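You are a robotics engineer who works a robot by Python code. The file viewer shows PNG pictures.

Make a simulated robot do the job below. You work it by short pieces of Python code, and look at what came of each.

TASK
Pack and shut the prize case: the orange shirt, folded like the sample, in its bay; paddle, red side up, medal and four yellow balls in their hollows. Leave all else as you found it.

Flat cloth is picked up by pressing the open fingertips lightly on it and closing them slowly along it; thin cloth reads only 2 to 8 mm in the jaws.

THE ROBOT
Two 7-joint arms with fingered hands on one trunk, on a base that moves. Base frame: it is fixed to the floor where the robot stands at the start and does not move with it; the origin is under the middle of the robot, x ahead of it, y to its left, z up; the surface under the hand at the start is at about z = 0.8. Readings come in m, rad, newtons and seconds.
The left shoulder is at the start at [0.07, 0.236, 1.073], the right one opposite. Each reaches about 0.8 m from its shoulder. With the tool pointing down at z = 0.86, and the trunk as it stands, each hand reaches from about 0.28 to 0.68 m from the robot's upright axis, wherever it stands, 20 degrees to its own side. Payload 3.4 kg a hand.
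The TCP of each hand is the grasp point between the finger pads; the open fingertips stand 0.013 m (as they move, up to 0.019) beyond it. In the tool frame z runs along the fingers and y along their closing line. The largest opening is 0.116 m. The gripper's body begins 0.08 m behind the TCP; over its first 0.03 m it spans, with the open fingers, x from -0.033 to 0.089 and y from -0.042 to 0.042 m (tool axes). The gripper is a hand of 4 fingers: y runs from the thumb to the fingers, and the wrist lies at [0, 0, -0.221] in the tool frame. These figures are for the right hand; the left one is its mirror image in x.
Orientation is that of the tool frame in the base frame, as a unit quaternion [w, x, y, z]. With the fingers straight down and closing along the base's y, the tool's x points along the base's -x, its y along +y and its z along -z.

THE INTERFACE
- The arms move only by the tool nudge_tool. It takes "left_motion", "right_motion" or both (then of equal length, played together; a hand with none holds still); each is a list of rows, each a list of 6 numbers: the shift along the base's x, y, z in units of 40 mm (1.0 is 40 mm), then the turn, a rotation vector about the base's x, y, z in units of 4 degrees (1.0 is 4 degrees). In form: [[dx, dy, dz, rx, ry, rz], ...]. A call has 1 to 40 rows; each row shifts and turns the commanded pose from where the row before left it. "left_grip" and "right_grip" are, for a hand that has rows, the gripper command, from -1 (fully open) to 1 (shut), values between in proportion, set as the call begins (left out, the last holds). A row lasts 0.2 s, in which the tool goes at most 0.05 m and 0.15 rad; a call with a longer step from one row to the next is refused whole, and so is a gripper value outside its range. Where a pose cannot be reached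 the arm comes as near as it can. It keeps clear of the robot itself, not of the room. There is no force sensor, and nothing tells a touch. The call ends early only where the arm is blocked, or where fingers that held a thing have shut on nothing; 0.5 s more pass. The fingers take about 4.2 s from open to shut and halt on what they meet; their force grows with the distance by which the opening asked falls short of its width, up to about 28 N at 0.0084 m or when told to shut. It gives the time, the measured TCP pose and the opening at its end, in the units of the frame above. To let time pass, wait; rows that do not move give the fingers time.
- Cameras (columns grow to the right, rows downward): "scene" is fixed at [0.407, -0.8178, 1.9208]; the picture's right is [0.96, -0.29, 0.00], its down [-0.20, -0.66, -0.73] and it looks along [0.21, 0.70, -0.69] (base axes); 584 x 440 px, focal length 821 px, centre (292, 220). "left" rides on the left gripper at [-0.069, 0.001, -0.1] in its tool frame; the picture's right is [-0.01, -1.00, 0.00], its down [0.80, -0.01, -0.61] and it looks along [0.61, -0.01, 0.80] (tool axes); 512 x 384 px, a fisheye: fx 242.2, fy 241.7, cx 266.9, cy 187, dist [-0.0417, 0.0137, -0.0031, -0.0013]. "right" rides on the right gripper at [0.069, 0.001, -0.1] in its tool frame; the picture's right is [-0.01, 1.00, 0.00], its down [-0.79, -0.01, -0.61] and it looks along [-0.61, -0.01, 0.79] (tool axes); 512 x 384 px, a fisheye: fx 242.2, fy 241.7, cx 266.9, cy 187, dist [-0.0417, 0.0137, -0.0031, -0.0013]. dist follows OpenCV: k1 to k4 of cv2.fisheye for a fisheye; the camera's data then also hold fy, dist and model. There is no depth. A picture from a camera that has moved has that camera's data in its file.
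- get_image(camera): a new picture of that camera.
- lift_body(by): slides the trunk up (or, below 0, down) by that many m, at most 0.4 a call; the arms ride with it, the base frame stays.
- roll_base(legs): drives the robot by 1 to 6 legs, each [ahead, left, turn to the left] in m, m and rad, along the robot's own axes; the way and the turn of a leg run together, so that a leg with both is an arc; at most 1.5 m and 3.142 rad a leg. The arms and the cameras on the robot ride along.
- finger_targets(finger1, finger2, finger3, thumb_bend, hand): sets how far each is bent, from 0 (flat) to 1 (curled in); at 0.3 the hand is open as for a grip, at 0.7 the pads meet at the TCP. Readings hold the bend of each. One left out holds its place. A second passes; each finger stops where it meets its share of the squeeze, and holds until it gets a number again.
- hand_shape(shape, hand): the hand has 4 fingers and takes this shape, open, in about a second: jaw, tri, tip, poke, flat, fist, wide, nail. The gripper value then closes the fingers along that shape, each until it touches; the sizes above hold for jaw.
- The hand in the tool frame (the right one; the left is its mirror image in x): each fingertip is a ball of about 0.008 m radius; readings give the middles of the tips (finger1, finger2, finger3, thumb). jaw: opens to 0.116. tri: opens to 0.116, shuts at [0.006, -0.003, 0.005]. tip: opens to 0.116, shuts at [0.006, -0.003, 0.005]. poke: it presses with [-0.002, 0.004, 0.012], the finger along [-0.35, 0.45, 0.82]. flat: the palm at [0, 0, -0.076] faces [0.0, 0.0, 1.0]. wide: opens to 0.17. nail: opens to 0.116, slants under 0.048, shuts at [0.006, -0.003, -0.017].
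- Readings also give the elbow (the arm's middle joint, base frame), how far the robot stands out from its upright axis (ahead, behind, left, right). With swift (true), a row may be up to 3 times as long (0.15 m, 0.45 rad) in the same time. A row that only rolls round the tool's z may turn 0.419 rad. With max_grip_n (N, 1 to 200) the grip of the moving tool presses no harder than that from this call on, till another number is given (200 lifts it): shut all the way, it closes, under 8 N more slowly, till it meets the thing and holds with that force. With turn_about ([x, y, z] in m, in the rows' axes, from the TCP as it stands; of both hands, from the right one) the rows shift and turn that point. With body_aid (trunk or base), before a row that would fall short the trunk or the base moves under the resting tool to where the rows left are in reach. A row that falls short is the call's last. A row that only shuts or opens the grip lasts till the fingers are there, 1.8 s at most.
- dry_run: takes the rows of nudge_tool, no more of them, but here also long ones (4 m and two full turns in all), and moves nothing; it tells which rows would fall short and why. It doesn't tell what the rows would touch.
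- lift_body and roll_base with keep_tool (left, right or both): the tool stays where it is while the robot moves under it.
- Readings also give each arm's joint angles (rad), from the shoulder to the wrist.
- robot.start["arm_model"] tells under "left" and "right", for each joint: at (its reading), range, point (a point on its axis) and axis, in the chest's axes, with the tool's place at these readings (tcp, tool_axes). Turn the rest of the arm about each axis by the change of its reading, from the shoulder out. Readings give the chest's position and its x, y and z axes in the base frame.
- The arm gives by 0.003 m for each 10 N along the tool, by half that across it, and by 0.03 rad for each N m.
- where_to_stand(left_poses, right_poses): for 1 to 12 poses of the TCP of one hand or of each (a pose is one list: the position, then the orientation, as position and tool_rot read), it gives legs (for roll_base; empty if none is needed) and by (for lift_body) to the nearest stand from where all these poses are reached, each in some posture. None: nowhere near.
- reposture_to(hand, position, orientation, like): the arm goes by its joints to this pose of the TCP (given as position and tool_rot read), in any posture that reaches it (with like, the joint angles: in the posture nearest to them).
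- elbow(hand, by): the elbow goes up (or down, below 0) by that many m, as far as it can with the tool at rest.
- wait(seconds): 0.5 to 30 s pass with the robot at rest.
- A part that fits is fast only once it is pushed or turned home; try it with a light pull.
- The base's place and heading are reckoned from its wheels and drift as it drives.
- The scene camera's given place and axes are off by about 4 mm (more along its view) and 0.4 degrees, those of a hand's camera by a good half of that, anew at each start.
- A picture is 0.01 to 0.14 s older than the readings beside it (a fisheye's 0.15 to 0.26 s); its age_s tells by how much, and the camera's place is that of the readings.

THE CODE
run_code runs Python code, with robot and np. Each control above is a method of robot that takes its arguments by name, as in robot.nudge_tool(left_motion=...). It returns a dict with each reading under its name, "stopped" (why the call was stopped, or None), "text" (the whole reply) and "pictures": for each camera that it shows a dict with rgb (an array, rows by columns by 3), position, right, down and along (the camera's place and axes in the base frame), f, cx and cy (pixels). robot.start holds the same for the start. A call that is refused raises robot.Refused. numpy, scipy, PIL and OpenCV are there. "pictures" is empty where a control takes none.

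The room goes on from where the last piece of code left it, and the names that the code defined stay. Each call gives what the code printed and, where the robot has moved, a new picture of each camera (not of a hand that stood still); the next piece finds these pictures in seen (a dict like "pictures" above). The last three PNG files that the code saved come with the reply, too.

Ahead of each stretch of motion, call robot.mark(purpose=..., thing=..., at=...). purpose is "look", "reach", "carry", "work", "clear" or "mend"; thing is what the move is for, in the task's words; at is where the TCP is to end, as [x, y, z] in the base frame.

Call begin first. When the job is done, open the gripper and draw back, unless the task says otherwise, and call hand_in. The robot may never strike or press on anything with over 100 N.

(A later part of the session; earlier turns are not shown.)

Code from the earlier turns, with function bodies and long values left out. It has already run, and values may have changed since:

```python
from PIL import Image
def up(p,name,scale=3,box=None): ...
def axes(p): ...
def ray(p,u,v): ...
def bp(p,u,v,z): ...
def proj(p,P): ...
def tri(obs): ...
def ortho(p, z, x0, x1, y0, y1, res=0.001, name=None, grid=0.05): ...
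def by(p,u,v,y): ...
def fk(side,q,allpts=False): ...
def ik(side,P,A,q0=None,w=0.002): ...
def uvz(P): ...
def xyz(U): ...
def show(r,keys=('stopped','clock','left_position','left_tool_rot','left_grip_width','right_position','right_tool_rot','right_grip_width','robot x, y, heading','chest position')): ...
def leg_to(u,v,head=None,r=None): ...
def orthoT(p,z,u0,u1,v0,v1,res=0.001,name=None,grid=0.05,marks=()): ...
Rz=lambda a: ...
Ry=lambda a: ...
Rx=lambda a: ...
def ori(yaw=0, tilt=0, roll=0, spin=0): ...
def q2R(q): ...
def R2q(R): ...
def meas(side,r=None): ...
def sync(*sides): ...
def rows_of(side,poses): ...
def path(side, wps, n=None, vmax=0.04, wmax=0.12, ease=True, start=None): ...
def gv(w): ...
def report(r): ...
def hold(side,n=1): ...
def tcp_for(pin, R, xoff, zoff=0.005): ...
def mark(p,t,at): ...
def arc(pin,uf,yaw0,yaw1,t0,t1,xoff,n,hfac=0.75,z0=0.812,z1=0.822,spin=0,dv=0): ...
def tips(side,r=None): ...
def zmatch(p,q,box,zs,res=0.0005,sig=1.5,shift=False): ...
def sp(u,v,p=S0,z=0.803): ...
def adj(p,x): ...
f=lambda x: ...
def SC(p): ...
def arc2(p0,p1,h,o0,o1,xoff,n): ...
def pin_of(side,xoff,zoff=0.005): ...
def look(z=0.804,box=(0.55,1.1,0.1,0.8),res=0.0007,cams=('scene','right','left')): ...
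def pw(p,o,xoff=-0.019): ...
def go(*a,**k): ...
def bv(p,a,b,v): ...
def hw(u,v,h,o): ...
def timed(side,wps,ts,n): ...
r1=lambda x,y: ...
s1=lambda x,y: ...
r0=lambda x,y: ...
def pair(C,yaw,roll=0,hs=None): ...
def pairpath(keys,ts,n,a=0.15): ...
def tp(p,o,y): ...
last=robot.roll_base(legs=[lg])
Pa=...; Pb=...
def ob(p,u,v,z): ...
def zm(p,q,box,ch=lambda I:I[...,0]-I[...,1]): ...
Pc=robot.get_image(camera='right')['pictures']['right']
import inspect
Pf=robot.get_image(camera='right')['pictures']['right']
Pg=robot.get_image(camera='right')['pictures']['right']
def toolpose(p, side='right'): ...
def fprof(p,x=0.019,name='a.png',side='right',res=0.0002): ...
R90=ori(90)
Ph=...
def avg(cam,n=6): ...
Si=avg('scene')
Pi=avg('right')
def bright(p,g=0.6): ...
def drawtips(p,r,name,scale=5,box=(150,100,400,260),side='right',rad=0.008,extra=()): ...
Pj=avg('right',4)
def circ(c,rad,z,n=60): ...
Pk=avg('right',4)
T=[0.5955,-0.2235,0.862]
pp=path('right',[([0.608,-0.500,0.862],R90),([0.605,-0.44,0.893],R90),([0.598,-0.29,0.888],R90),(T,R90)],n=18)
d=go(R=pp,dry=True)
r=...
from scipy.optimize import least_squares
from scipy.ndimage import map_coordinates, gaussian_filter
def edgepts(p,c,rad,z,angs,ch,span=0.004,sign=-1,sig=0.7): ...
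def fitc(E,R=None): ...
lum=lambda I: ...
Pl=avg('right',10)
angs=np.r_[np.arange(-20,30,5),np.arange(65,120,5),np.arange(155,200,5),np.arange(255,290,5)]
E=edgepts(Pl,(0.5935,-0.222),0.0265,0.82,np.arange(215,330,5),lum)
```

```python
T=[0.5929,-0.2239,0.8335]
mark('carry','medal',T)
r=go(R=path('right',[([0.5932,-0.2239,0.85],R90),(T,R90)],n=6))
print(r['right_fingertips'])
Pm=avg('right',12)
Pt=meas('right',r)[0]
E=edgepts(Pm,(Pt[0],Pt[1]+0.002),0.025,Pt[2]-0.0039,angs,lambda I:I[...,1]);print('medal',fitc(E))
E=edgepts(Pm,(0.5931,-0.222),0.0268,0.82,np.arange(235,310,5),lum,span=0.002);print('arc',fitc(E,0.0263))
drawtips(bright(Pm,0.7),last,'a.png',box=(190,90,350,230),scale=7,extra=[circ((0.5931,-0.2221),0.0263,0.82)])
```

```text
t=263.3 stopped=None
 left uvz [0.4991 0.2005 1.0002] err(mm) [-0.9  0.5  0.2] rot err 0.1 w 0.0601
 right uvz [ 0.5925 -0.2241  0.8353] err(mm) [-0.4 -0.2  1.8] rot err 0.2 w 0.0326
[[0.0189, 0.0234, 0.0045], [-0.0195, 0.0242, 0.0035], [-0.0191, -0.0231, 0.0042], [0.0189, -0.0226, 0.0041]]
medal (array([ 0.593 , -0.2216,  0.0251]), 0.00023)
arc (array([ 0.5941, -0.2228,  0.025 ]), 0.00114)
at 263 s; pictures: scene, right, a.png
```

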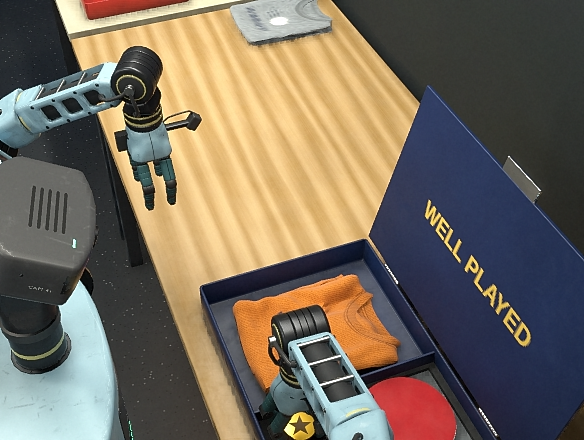

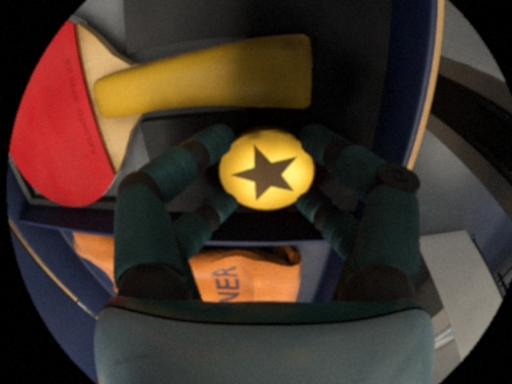

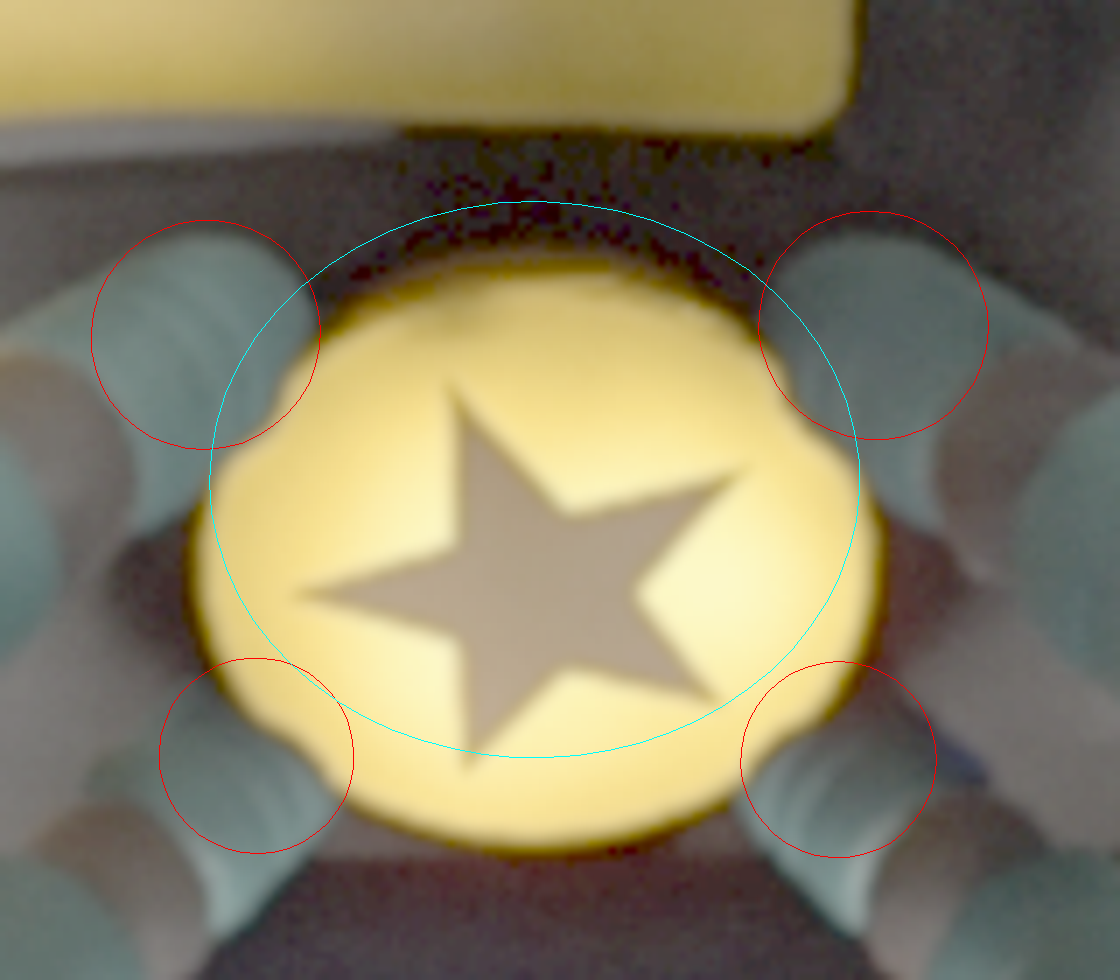

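```python
mark('clear','medal',[0.5929,-0.2241,0.8355])
r=go(R=path('right',[([0.5929,-0.2241,0.8355],R90)],n=3),rw=0.046)
print(r['right_fingertips'])
Pn=avg('right',12);Sn=avg('scene')
for z in (0.819,0.821,0.823,0.825):
    E=edgepts(Pn,(0.593,-0.222),0.025,z,np.arange(0,360,10),lambda I:I[...,1],span=0.006);print('medal',z,fitc(E))
drawtips(bright(Pn,0.9),last,'a.png',box=(190,90,350,230),scale=7,extra=[circ((0.5931,-0.2221),0.0263,0.82)])
up(Sn,'b.png',8,(260,380,380,440))
```

```text
t=265.4 stopped=None
 left uvz [0.4987 0.2007 1.0004] err(mm) [-1.3  0.7  0.4] rot err 0.1 w 0.0601
 right uvz [ 0.5918 -0.2245  0.8365] err(mm) [-1.1 -0.4  1. ] rot err 0.2 w 0.0438
[[0.0192, 0.0287, 0.0048], [-0.0184, 0.0285, 0.0039], [-0.0191, -0.0297, 0.0036], [0.0179, -0.03, 0.0033]]
medal 0.819 (array([ 0.5935, -0.2215,  0.0247]), 0.00191)
medal 0.821 (array([ 0.5935, -0.2227,  0.0243]), 0.00156)
medal 0.823 (array([ 0.5935, -0.224 ,  0.0239]), 0.00152)
medal 0.825 (array([ 0.5935, -0.2251,  0.0235]), 0.00132)
at 265 s; pictures: scene, right, a.png, b.png
```

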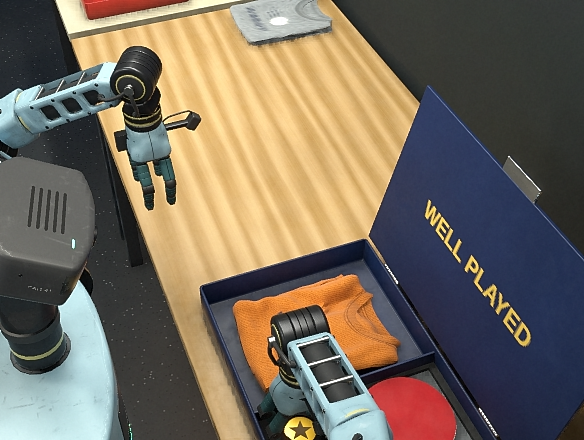

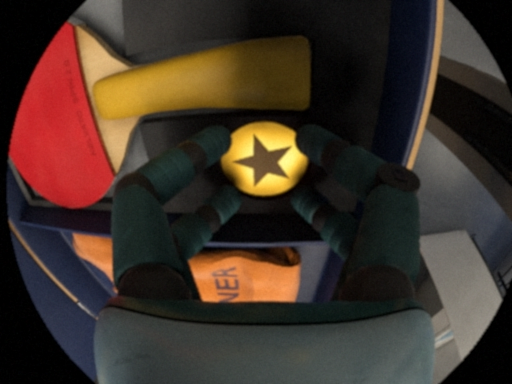

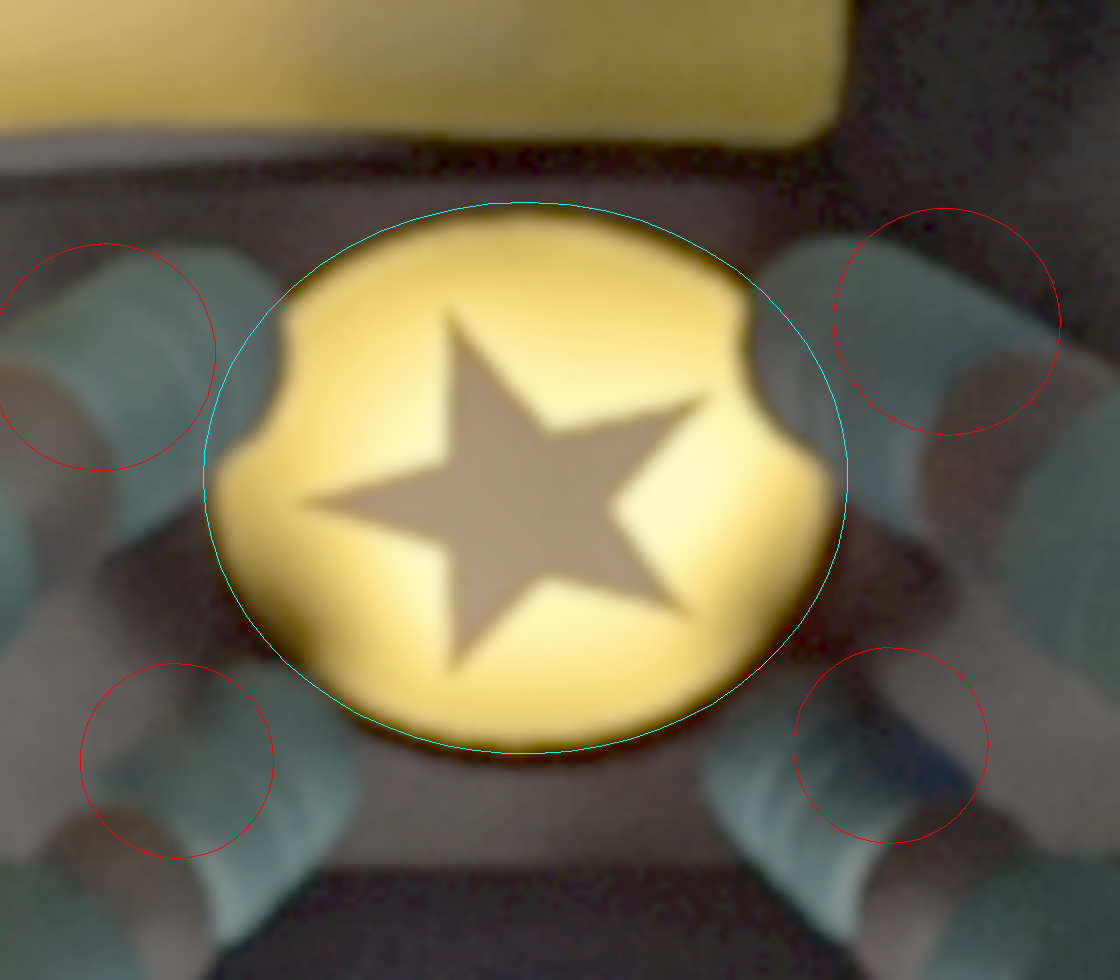

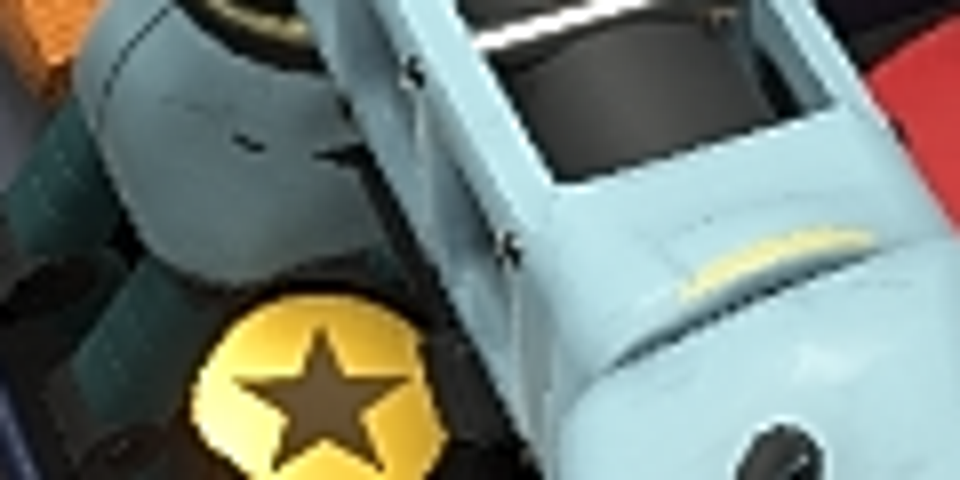

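```python
ims=[]
for q in (Pl,Pn,Ph,SC(Si)):
    orthoT(bright(q,0.6),0.82,0.64,0.86,-0.37,-0.17,0.0004,'a.png',grid=0.02)
    ims.append(Image.open('a.png').copy())
W=Image.new('RGB',(ims[0].width*2,ims[0].height*2))
for i,im in enumerate(ims): W.paste(im,((i%2)*ims[0].width,(i//2)*ims[0].height))
W.save('a.png')
ims=[]
for q in (Pb,Pc):
    orthoT(bright(q,0.6),0.815,0.66,0.88,-0.675,-0.475,0.0004,'b.png',grid=0.02)
    ims.append(Image.open('b.png').copy())
W=Image.new('RGB',(ims[0].width*2,ims[0].height))
for i,im in enumerate(ims): W.paste(im,((i%2)*ims[0].width,0))
W.save('b.png')
```

```text
at 265 s; pictures: a.png, b.png
```

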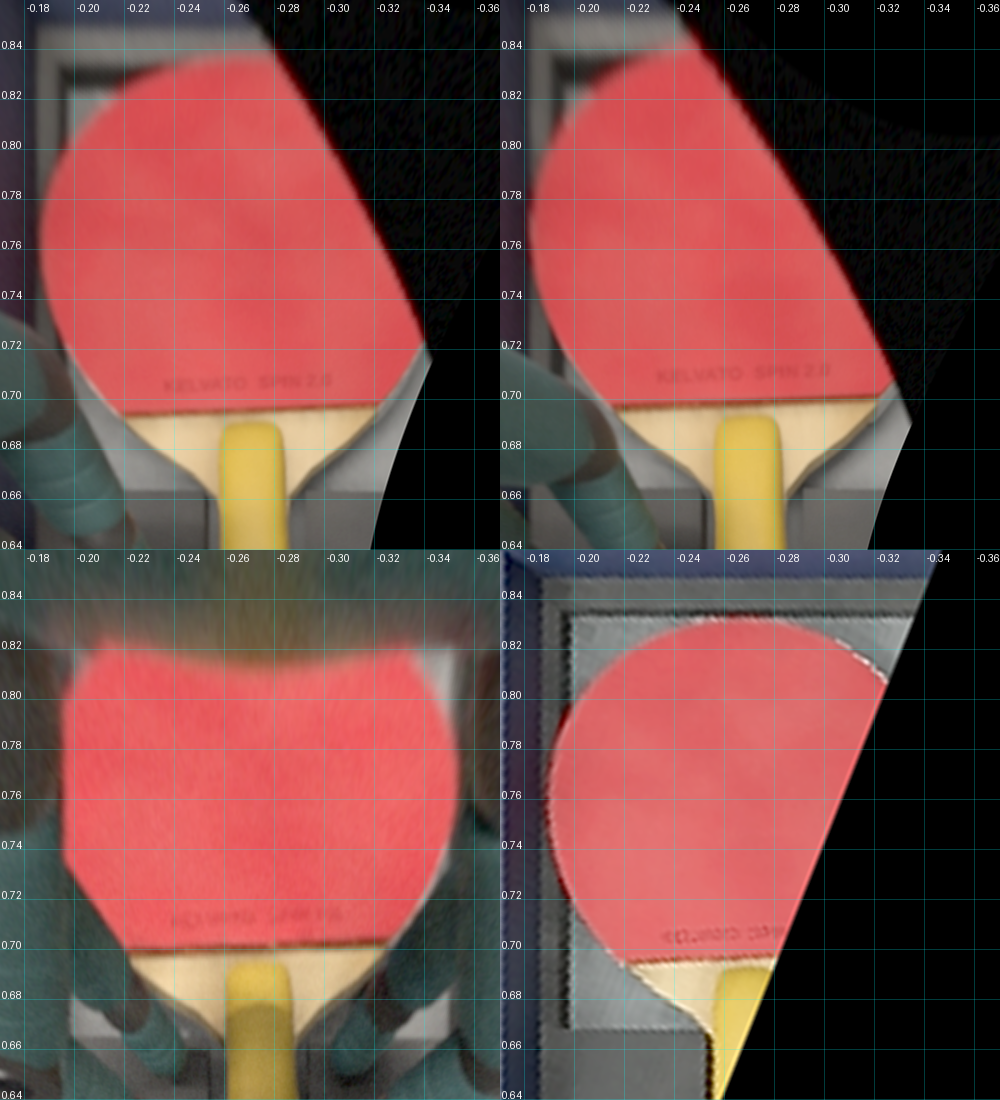

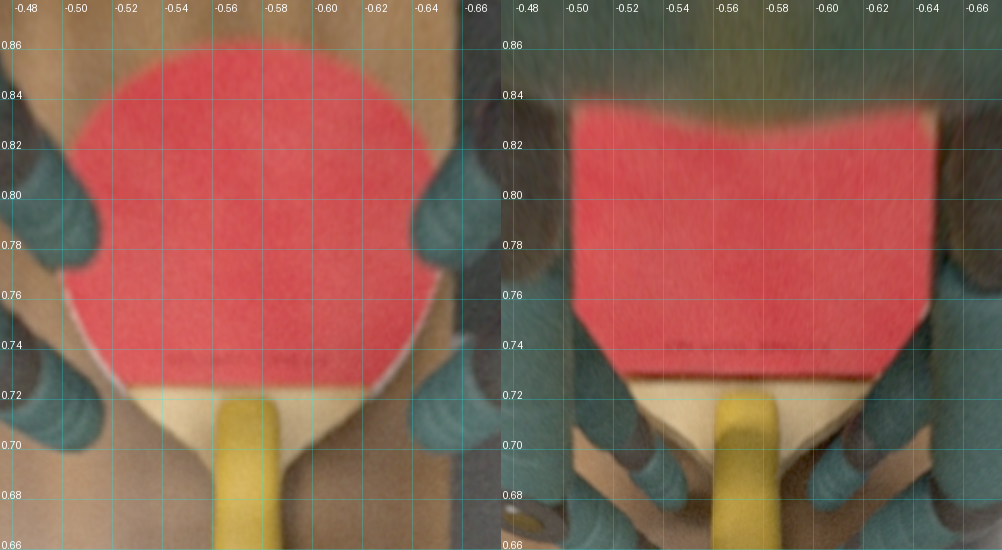

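```python
def linepts(p,A,B,nrm,z,ch,sign,span=0.004,n=8,sig=0.6):
    img=gaussian_filter(ch(p['rgb'].astype(float)),sig);rr=np.arange(-span,span,0.0001);out=[]
    for t in np.linspace(0,1,n):
        c=np.array(A)*(1-t)+np.array(B)*t
        pts=np.c_[c[0]+rr*nrm[0],c[1]+rr*nrm[1],np.full_like(rr,z)]
        uv=proj(p,xyz(pts));s=map_coordinates(img,[uv[:,1]-0.5,uv[:,0]-0.5],order=3,mode='nearest')
        g=sign*np.gradient(s);i=int(np.argmax(g[3:-3]))+3;out.append(pts[i])
    return np.array(out)
red=lambda I:I[...,0]-I[...,1]
Rch=lambda I:I[...,0]
views={'Pl':(Pl,np.r_[np.arange(5,115,5)],(0.762,-0.265)),'Pn':(Pn,np.arange(25,115,5),(0.766,-0.262)),'Ph':(Ph,np.r_[np.arange(250,305,5)],(0.768,-0.274)),'Si':(SC(Si),np.r_[np.arange(-20,115,5)],(0.756,-0.266))}
D={}
for k,(q,an,c) in views.items():
    E=edgepts(q,c,0.078,0.82,an,lambda I:I[...,0]-0.9*I[...,2],span=0.009)[:,:3]
    uu={'Pl':0.696,'Pn':0.6995,'Ph':0.702,'Si':0.696}[k]
    L=linepts(q,(uu-0.0015,-0.225),(uu+0.0015,-0.312 if k!='Si' else -0.275),(1,0),0.82,lambda I:I[...,0]-I[...,1],1,span=0.005,n=12)
    if k=='Si': Hn=linepts(q,(0.667,-0.205),(0.667,-0.24),(1,0),0.82,lum,1)
    elif k=='Ph': Hn=np.r_[linepts(q,(0.665,-0.202),(0.665,-0.21),(1,0),0.82,lum,1,n=4),linepts(q,(0.665,-0.335),(0.665,-0.345),(1,0),0.82,lum,1,n=4)]
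    else: Hn=np.r_[linepts(q,(0.663,-0.228),(0.663,-0.24),(1,0),0.82,lum,1,n=4),linepts(q,(0.663,-0.298),(0.663,-0.31),(1,0),0.82,lum,1,n=4)]
    if k=='Ph': Hl=linepts(q,(0.58,-0.2535),(0.605,-0.2535),(0,1),0.82,lum,1,span=0.002)
    else: Hl=linepts(q,(0.815,-0.1935),(0.828,-0.1935),(0,1),0.82,lum,1,span=0.003)
    D[k]=(uvz(q['position']),E,L,Hn,Hl)
    print(k,D[k][0],'near edge u %.4f'%np.median(Hn[:,0]),'left edge v %.4f'%np.median(Hl[:,1]),'red left %.4f'%E[:,1].max(),'line',np.round(np.polyfit(L[:,1]+0.27,L[:,0],1),4))
off={k:np.array([0.665-np.median(D[k][3][:,0]),(-0.2535 if k=='Ph' else -0.1935)-np.median(D[k][4][:,1]),0]) for k in D}
off['Ph'][1]=0
def onplane(C,Q,x):
    n=np.array([-x[1],-x[2],1]);d=x[0]-x[1]*0.76+x[2]*0.27
    t=(d-C@n)/((Q-C)@n);return C+t[:,None]*(Q-C)
def res(x):
    o=[]
    cs,sn=np.cos(x[7]),np.sin(x[7])
    for k,(C,E,L,_,_) in D.items():
        for Q,kind in ((E,0),(L,1)):
            W=onplane(C+off[k],Q+off[k],x);a=(W[:,0]-x[3])*cs+(W[:,1]-x[4])*sn;b=-(W[:,0]-x[3])*sn+(W[:,1]-x[4])*cs
            o.append((np.hypot(a/x[5],b/x[6])-1)*0.076 if kind==0 else a-x[8])
    return np.concatenate(o)
s=least_squares(res,[0.827,0,0,0.755,-0.27,0.078,0.075,0.04,-0.065],loss='soft_l1',f_scale=0.0004)
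x=s.x;print(np.round(x,4),'rms',np.std(s.fun),'pitch',np.degrees(x[1]),'roll',np.degrees(x[2]),'left edge',x[4]+x[6],'z there',x[0]+x[2]*x[6],'right edge',x[4]-x[6],'tip',x[3]+x[5],x[0]+x[1]*x[5])
```

```text
Pl [ 0.5953 -0.2933  0.9629] near edge u 0.6639 left edge v -0.1930 red left -0.1866 line [-0.0402  0.6964]
Pn [ 0.5914 -0.2937  0.9373] near edge u 0.6646 left edge v -0.1909 red left -0.1821 line [-0.0403  0.7   ]
Ph [ 0.562  -0.2718  0.9376] near edge u 0.6648 left edge v -0.2528 red left -0.3416 line [-0.0407  0.7022]
Si [ 0.3372 -0.85    1.9183] near edge u 0.6684 left edge v -0.1942 red left -0.1893 line [-0.0428  0.6971]
[ 0.8296 -0.0115  0.0101  0.7525 -0.2707  0.0728  0.0762  0.0502 -0.0622] rms 0.0004474555676779797 pitch -0.6601112739234183 roll 0.5803945299565967 left edge -0.19451371389119232 z there 0.8303517349014473 right edge -0.34689946417038897 tip 0.8252316510028874 0.8287417454521695
at 265 s; pictures: none, as the robot has not moved
```

```python
def rayT(p,uv):
    uv=np.atleast_2d(uv);return np.array([uvz(np.array(p['position'])+ray(p,*q))-uvz(p['position']) for q in uv])
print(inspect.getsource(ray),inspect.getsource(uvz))
def ballfit(p,c,angs=np.arange(0,360,10),R=0.02,span=0.005,it=2,ch=lambda I:(I[...,0]+I[...,1])/2-I[...,2]):
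    C=uvz(p['position']);img=gaussian_filter(ch(p['rgb'].astype(float)),0.6);c=np.array(c,float)
    for _ in range(it):
        d=c-C;L=np.linalg.norm(d);d/=L;a=np.cross(d,[0,1,0.]);a/=np.linalg.norm(a);b=np.cross(d,a)
        r0=R*L/np.sqrt(L*L-R*R);rr=np.arange(-span,span,0.0001);rays=[];gs=[]
        for t in np.radians(angs):
            pts=c+(r0+rr)[:,None]*(np.cos(t)*a+np.sin(t)*b)
            uv=proj(p,xyz(pts));s=map_coordinates(img,[uv[:,1]-0.5,uv[:,0]-0.5],order=3,mode='nearest')
            g=-np.gradient(s);i=int(np.argmax(g[3:-3]))+3;w=pts[i]-C;rays.append(w/np.linalg.norm(w));gs.append(g[i])
        rays=np.array(rays)
        f=lambda x:np.linalg.norm(np.cross(rays,x-C),axis=1)-R
        s=least_squares(f,c,loss='cauchy',f_scale=0.0002);c=s.x
    return np.round(c,4),round(float(np.median(np.abs(s.fun))),5)
for nm,q in (('Pi',Pi),('Pj',Pj),('Pk',Pk),('Pa',Pa)):
    for v in (-0.488,-0.535,-0.582,-0.628):
        try: print(nm,v,ballfit(q,(0.525,v,0.832),span=0.006,it=3))
        except Exception as e: print(nm,v,e)
orthoT(bright(Pa),0.82,0.48,0.86,-0.66,-0.33,0.0004,'a.png',grid=0.02)
```

```text
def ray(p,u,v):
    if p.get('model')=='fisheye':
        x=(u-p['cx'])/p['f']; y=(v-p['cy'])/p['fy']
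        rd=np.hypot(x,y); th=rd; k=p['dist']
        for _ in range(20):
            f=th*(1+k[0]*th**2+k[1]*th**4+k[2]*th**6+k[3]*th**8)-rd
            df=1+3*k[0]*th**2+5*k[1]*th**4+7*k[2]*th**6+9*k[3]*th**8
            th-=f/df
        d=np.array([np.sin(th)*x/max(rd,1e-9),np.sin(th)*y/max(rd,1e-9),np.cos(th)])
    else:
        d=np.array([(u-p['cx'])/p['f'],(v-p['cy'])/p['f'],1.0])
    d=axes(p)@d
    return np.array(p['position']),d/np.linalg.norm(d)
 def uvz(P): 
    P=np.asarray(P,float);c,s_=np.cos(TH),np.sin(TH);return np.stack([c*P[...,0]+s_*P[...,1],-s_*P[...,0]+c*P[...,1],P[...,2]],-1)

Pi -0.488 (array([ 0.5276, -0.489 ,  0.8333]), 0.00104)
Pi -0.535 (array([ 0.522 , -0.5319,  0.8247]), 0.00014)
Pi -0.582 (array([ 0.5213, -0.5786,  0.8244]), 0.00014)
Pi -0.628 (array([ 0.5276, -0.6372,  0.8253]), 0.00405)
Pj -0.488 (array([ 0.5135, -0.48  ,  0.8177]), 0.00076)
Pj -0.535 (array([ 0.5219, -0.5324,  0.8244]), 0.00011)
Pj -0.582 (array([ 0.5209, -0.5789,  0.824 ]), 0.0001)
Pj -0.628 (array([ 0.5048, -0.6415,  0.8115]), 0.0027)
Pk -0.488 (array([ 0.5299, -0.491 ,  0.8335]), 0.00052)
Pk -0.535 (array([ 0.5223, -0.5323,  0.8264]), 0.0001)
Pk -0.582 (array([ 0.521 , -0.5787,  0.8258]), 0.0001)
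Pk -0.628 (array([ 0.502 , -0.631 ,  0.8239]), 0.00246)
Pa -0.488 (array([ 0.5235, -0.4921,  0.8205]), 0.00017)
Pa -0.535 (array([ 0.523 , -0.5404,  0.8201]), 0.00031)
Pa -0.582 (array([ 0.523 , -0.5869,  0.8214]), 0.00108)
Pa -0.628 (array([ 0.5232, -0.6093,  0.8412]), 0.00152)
at 265 s; pictures: a.png
```

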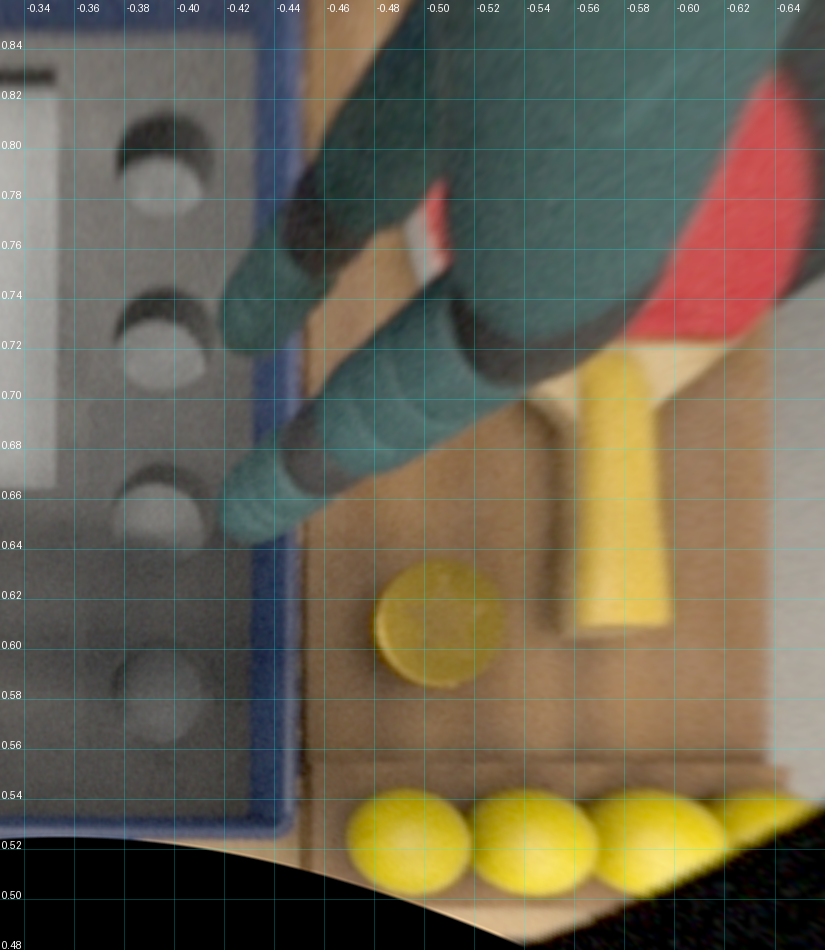

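```python
BALL=[(0.5230,-0.4876),(0.5222,-0.534),(0.5213,-0.5805),(0.5204,-0.627)]
HOL=[(0.7935,-0.3958),(0.7238,-0.3951),(0.6535,-0.3945),(0.583,-0.394)]
ZG=0.8335
b=BALL[0]
pp=path('right',[([0.5925,-0.226,0.872],R90),([0.575,-0.30,0.90],R90),([0.535,-0.44,0.897],R90),([b[0],b[1],0.868],R90),([b[0],b[1],ZG],R90)],n=22)
d=go(R=pp,dry=True)
if 'every row is in reach' in d['text']:
    mark('reach','yellow ball',[b[0],b[1],ZG])
    r=go(R=pp)
    Po=avg('right',4)
    print(ballfit(Po,(b[0],b[1]+0.002,0.825)))
    drawtips(Po,last,'a.png',box=(150,20,400,260),scale=4)
    So=avg('scene');up(So,'b.png',4,(240,300,500,440))
```

```text
every row is in reach
right fingertips at the last pose, as now bent (base frame): [[0.535, -0.463, 0.83], [0.532, -0.425, 0.83], [0.589, -0.42, 0.83], [0.594, -0.457, 0.83]]
t=270.4 stopped=None
 left uvz [0.4993 0.1998 1.0005] err(mm) [-0.7 -0.2  0.5] rot err 0.0 w 0.0601
 right uvz [ 0.5226 -0.4884  0.8338] err(mm) [-0.4 -0.8  0.3] rot err 0.3 w 0.0471
(array([ 0.5228, -0.4869,  0.8255]), 0.00018)
at 270 s; pictures: scene, right, a.png, b.png
```

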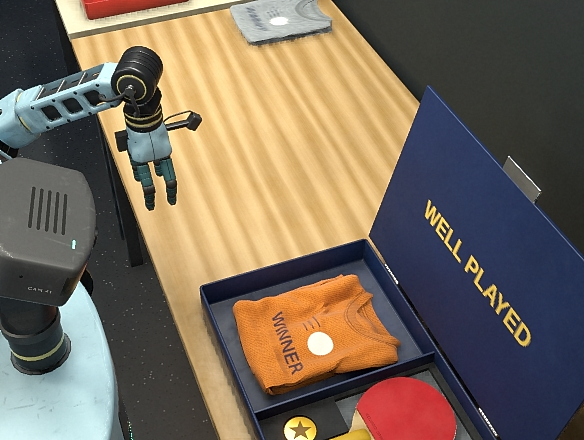

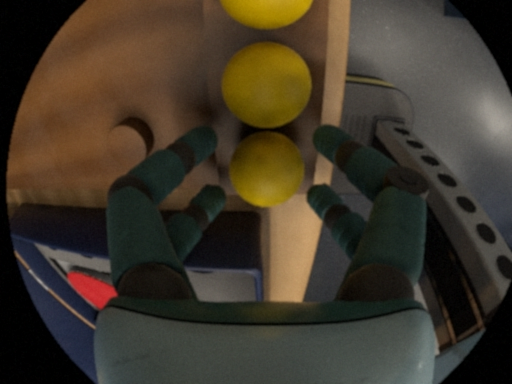

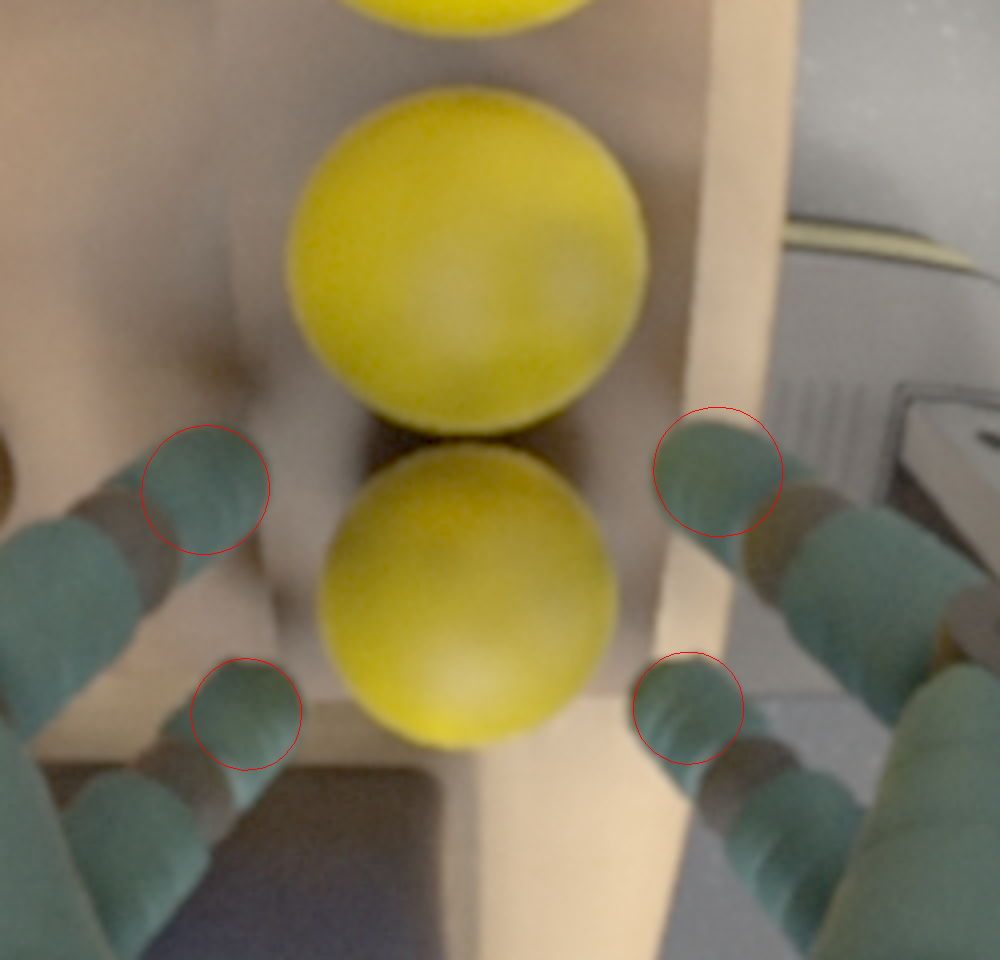

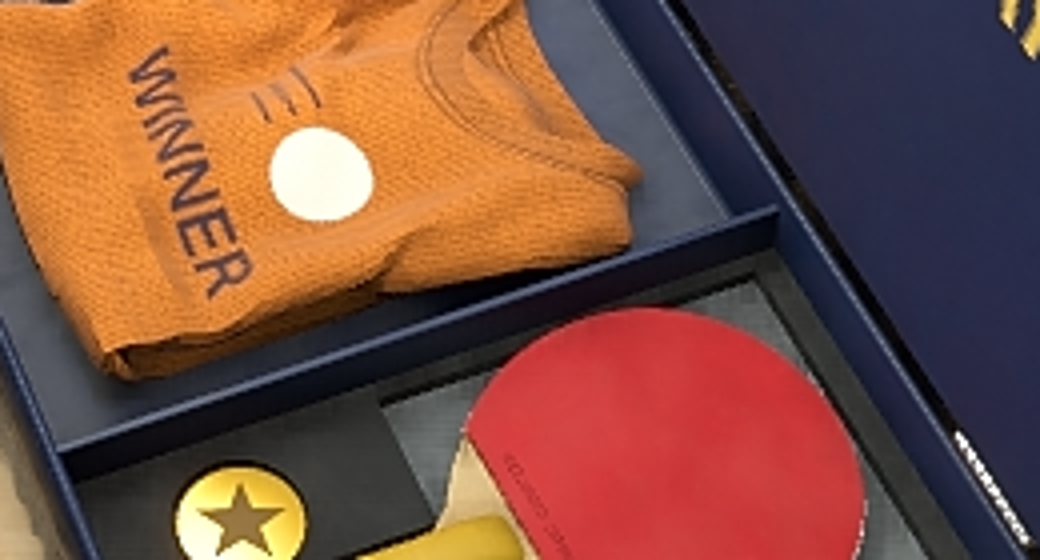

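```python
r=go(R=hold('right',5),rw=0.0,max_grip_n=8)
print(r['right_fingertips'])
Pp=avg('right',3)
print(ballfit(Pp,(b[0],b[1]+0.002,0.826)))
drawtips(Pp,last,'a.png',box=(150,80,400,260),scale=4)
```

```text
t=273.5 stopped=None
 left uvz [0.4994 0.1998 1.0005] err(mm) [-0.6 -0.2  0.5] rot err 0.1 w 0.0601
 right uvz [ 0.5227 -0.4885  0.8336] err(mm) [-0.3 -0.9  0.1] rot err 0.3 w 0.0209
[[0.0192, 0.0138, 0.0033], [-0.0199, 0.0166, 0.0037], [-0.0191, -0.0182, 0.004], [0.0191, -0.0146, 0.0025]]
(array([ 0.5237, -0.4832,  0.8241]), 0.00059)
at 274 s; pictures: scene, right, a.png
```

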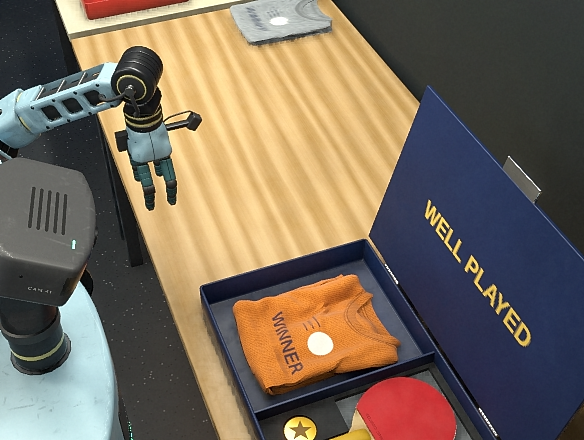

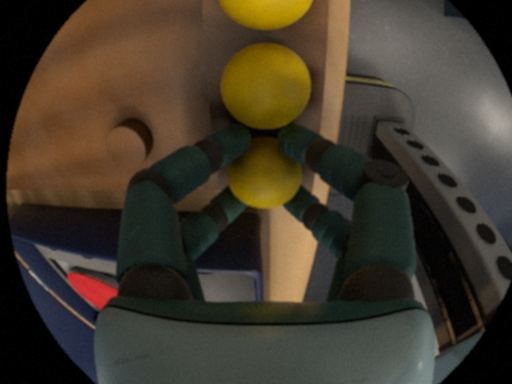

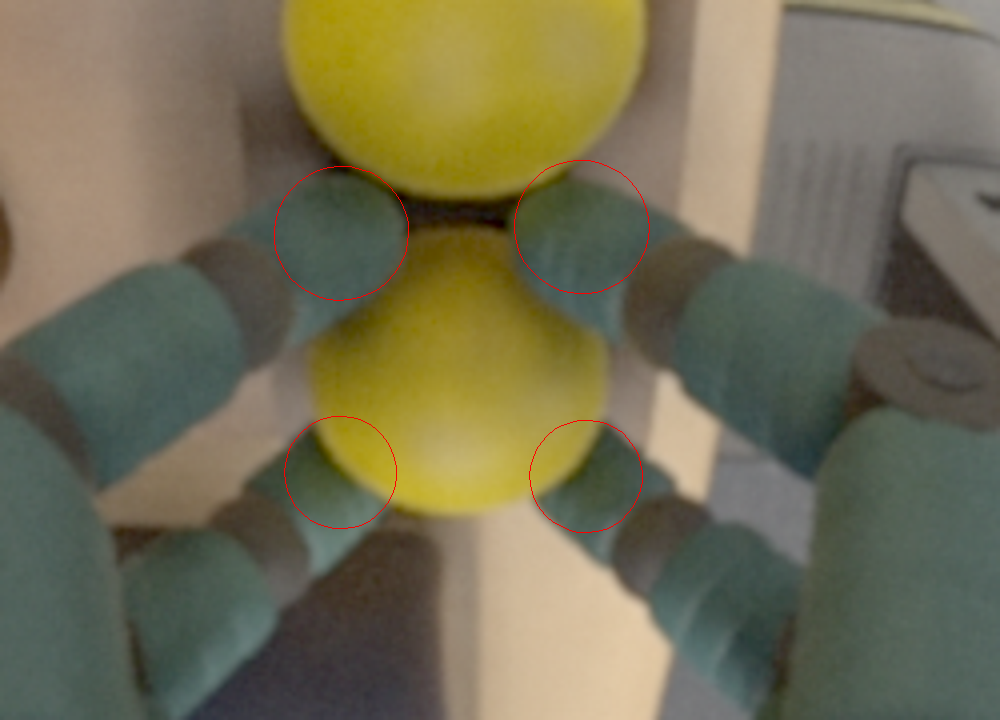

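```python
h=HOL[0]
mark('carry','yellow ball',[h[0],h[1],0.836])
r=go(R=path('right',[([b[0]+0.002,b[1],0.855],R90)],n=4))
print(r['right_fingertips'])
Pq=avg('right',2)
angb=np.r_[np.arange(0,360,10)]
def inhand(p,r):
    Pt=meas('right',r)[0]
    c,e=ballfit(p,Pt+[0,0.003,-0.008],span=0.004);return np.round(c-Pt,4),e
print(inhand(Pq,r))
drawtips(Pq,last,'a.png',box=(150,80,400,260),scale=4)
```

```text
t=274.8 stopped=None
 left uvz [0.4994 0.1998 1.0005] err(mm) [-0.6 -0.2  0.5] rot err 0.1 w 0.0601
 right uvz [ 0.5248 -0.4873  0.8553] err(mm) [-0.2  0.3  0.3] rot err 0.3 w 0.0209
[[0.0192, 0.0138, 0.0033], [-0.0186, 0.015, 0.004], [-0.0191, -0.0182, 0.004], [0.0191, -0.0146, 0.0025]]
(array([ 0.0015,  0.0067, -0.0113]), 0.00047)
at 275 s; pictures: scene, right, a.png
```

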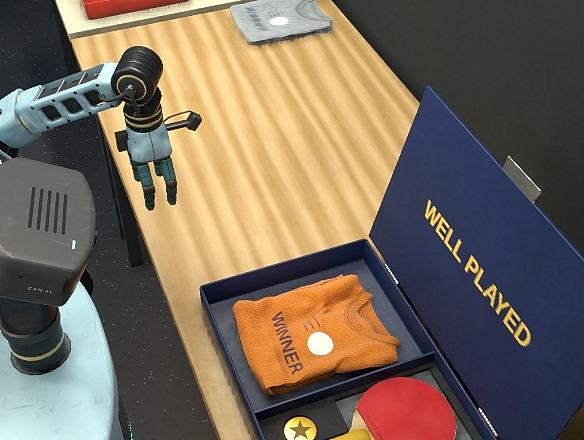

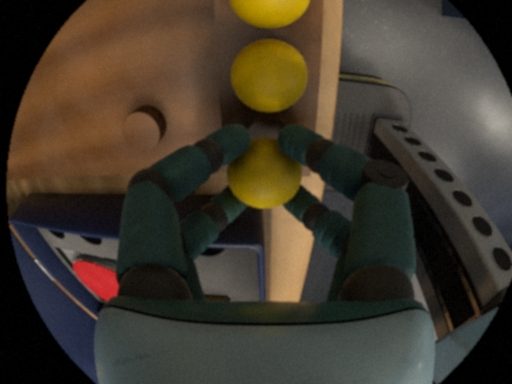

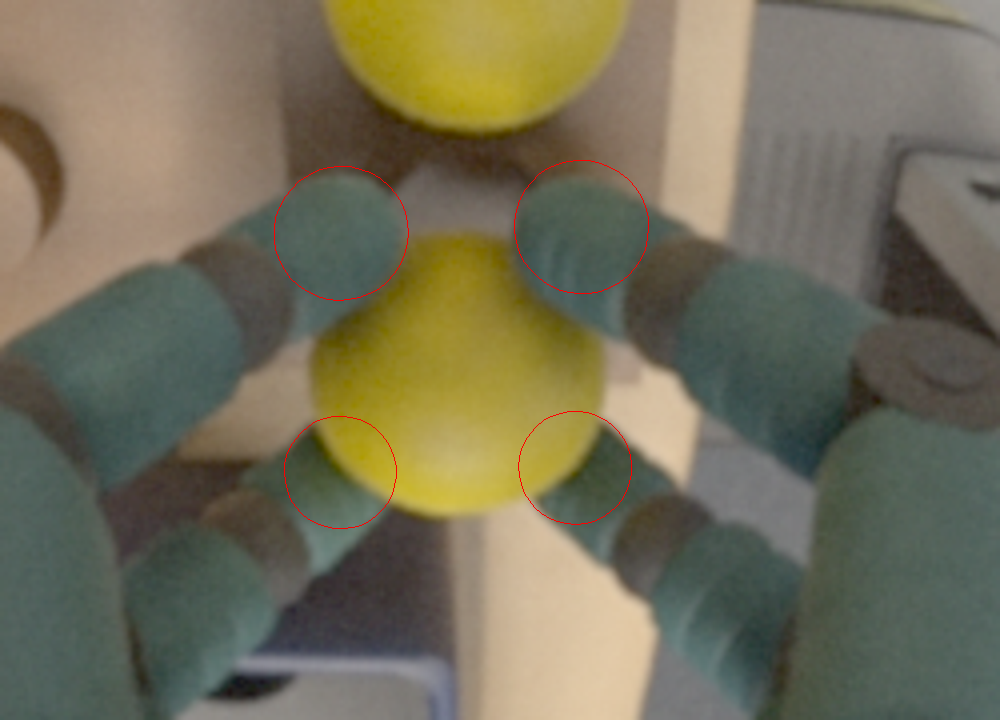

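```python
def ballfit2(p,c,R=0.02,span=0.004,it=3,ok=lambda a:(abs(a-270)<14)or(a<165 and a>15)or a>350 or a<15 or (165<=a<190)):
    ch=lambda I:(I[...,0]+I[...,1])/2-I[...,2]
    C=uvz(p['position']);img=gaussian_filter(ch(p['rgb'].astype(float)),0.6);c=np.array(c,float)
    for _ in range(it):
        d=c-C;L=np.linalg.norm(d);d/=L;a=np.cross(d,[0,1,0.]);a/=np.linalg.norm(a);b=np.cross(d,a)
        r0=R*L/np.sqrt(L*L-R*R);rr=np.arange(-span,span,0.0001);rays=[];c0=proj(p,xyz(c))
        for t in np.radians(np.arange(0,360,4)):
            pts=c+(r0+rr)[:,None]*(np.cos(t)*a+np.sin(t)*b)
            uv=proj(p,xyz(pts));w=uv[len(uv)//2]-c0
            if not ok(np.degrees(np.arctan2(w[1],w[0]))%360): continue
            s=map_coordinates(img,[uv[:,1]-0.5,uv[:,0]-0.5],order=3,mode='nearest')
            g=-np.gradient(s);i=int(np.argmax(g[3:-3]))+3;w=pts[i]-C;rays.append(w/np.linalg.norm(w))
        rays=np.array(rays)
        s=least_squares(lambda x:np.linalg.norm(np.cross(rays,x-C),axis=1)-R,c,loss='cauchy',f_scale=0.0003);c=s.x
    return c,round(float(np.median(np.abs(s.fun))),5)
def inhand(p):
    Pt=uvz(toolpose(p)[0])
    c,e=ballfit2(p,Pt+[0,0.003,-0.009]);return np.round(c-Pt,4),e
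print(inhand(Po),inhand(Pp),inhand(Pq))
last=robot.wait(seconds=1.0)
Pr=avg('right',3);print(inhand(Pr),last['right_grip_width'],last['right_fingertips'])
```

```text
(array([ 0.0001,  0.0021, -0.0082]), 0.00019) (array([ 0.0013,  0.0034, -0.0075]), 0.00022) (array([ 0.0011,  0.007 , -0.0111]), 0.00035)
(array([ 0.0009,  0.0071, -0.0114]), 0.00028) 0.0202 [[0.0187, 0.0141, 0.0038], [-0.0196, 0.017, 0.0051], [-0.0195, -0.0174, 0.0041], [0.0191, -0.0146, 0.0025]]
at 276 s; pictures: scene
```

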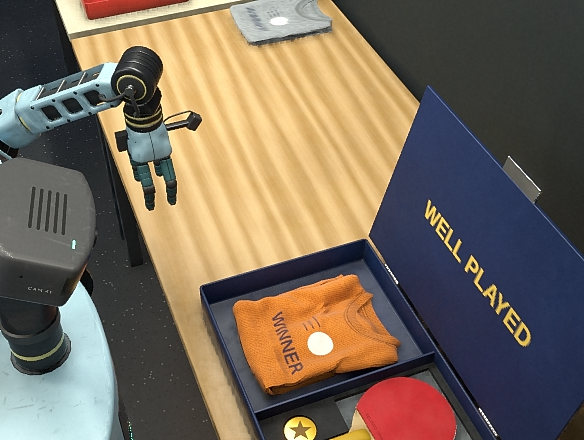

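```python
def edges(p):
    I=gaussian_filter((p['rgb'][...,0].astype(float)+p['rgb'][...,1])/2-p['rgb'][...,2],0.7)
    def e(prof,lo,hi,sg):
        g=sg*np.gradient(prof);g=np.clip(g[lo:hi],0,None)**2;return round(float((g*np.arange(lo,hi)).sum()/g.sum()),2)
    row=I[173:180].mean(0);col=I[:,262:269].mean(1)
    return e(row,222,234,1),e(row,296,308,-1),e(col,132,144,1),e(col,203,215,-1)
for q in (Pp,Pq,Pr): print(edges(q))
```

```text
(227.33, 301.02, 136.8, 207.87)
(228.46, 300.15, 137.57, 207.89)
(229.04, 300.5, 137.2, 207.91)
at 276 s; pictures: none, as the robot has not moved
```

```python
T=[h[0]-0.001,h[1]-0.0015,0.872]
pp=path('right',[([0.54,-0.48,0.893],R90),([0.62,-0.425,0.908],R90),([0.76,-0.399,0.90],R90),(T,R90)],n=15)
d=go(R=pp,dry=True)
if 'every row is in reach' in d['text']:
    r=go(R=pp)
    Ps=avg('right',8)
    print(r['right_grip_width'],edges(Ps),inhand(Ps))
    drawtips(Ps,last,'a.png',box=(100,40,450,330),scale=3,extra=[circ((h[0],h[1]+0.0015),0.02,0.82),circ((HOL[1][0],HOL[1][1]+0.0015),0.02,0.82)])
    orthoT(bright(Ps),0.82,0.55,0.87,-0.45,-0.17,0.0003,'b.png',grid=0.02)
```

```text
every row is in reach
right fingertips at the last pose, as now bent (base frame): [[0.811, -0.349, 0.868], [0.805, -0.312, 0.868], [0.839, -0.309, 0.868], [0.84, -0.347, 0.869]]
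t=279.5 stopped=None
 left uvz [0.4993 0.2004 1.0003] err(mm) [-0.7  0.4  0.3] rot err 0.1 w 0.0601
 right uvz [ 0.793  -0.3971  0.8718] err(mm) [ 0.5  0.2 -0.2] rot err 0.3 w 0.0189
0.0189 (229.33, 302.13, 138.28, 207.04) (array([ 0.0004,  0.0046, -0.0091]), 0.0002)
at 280 s; pictures: scene, right, a.png, b.png
```

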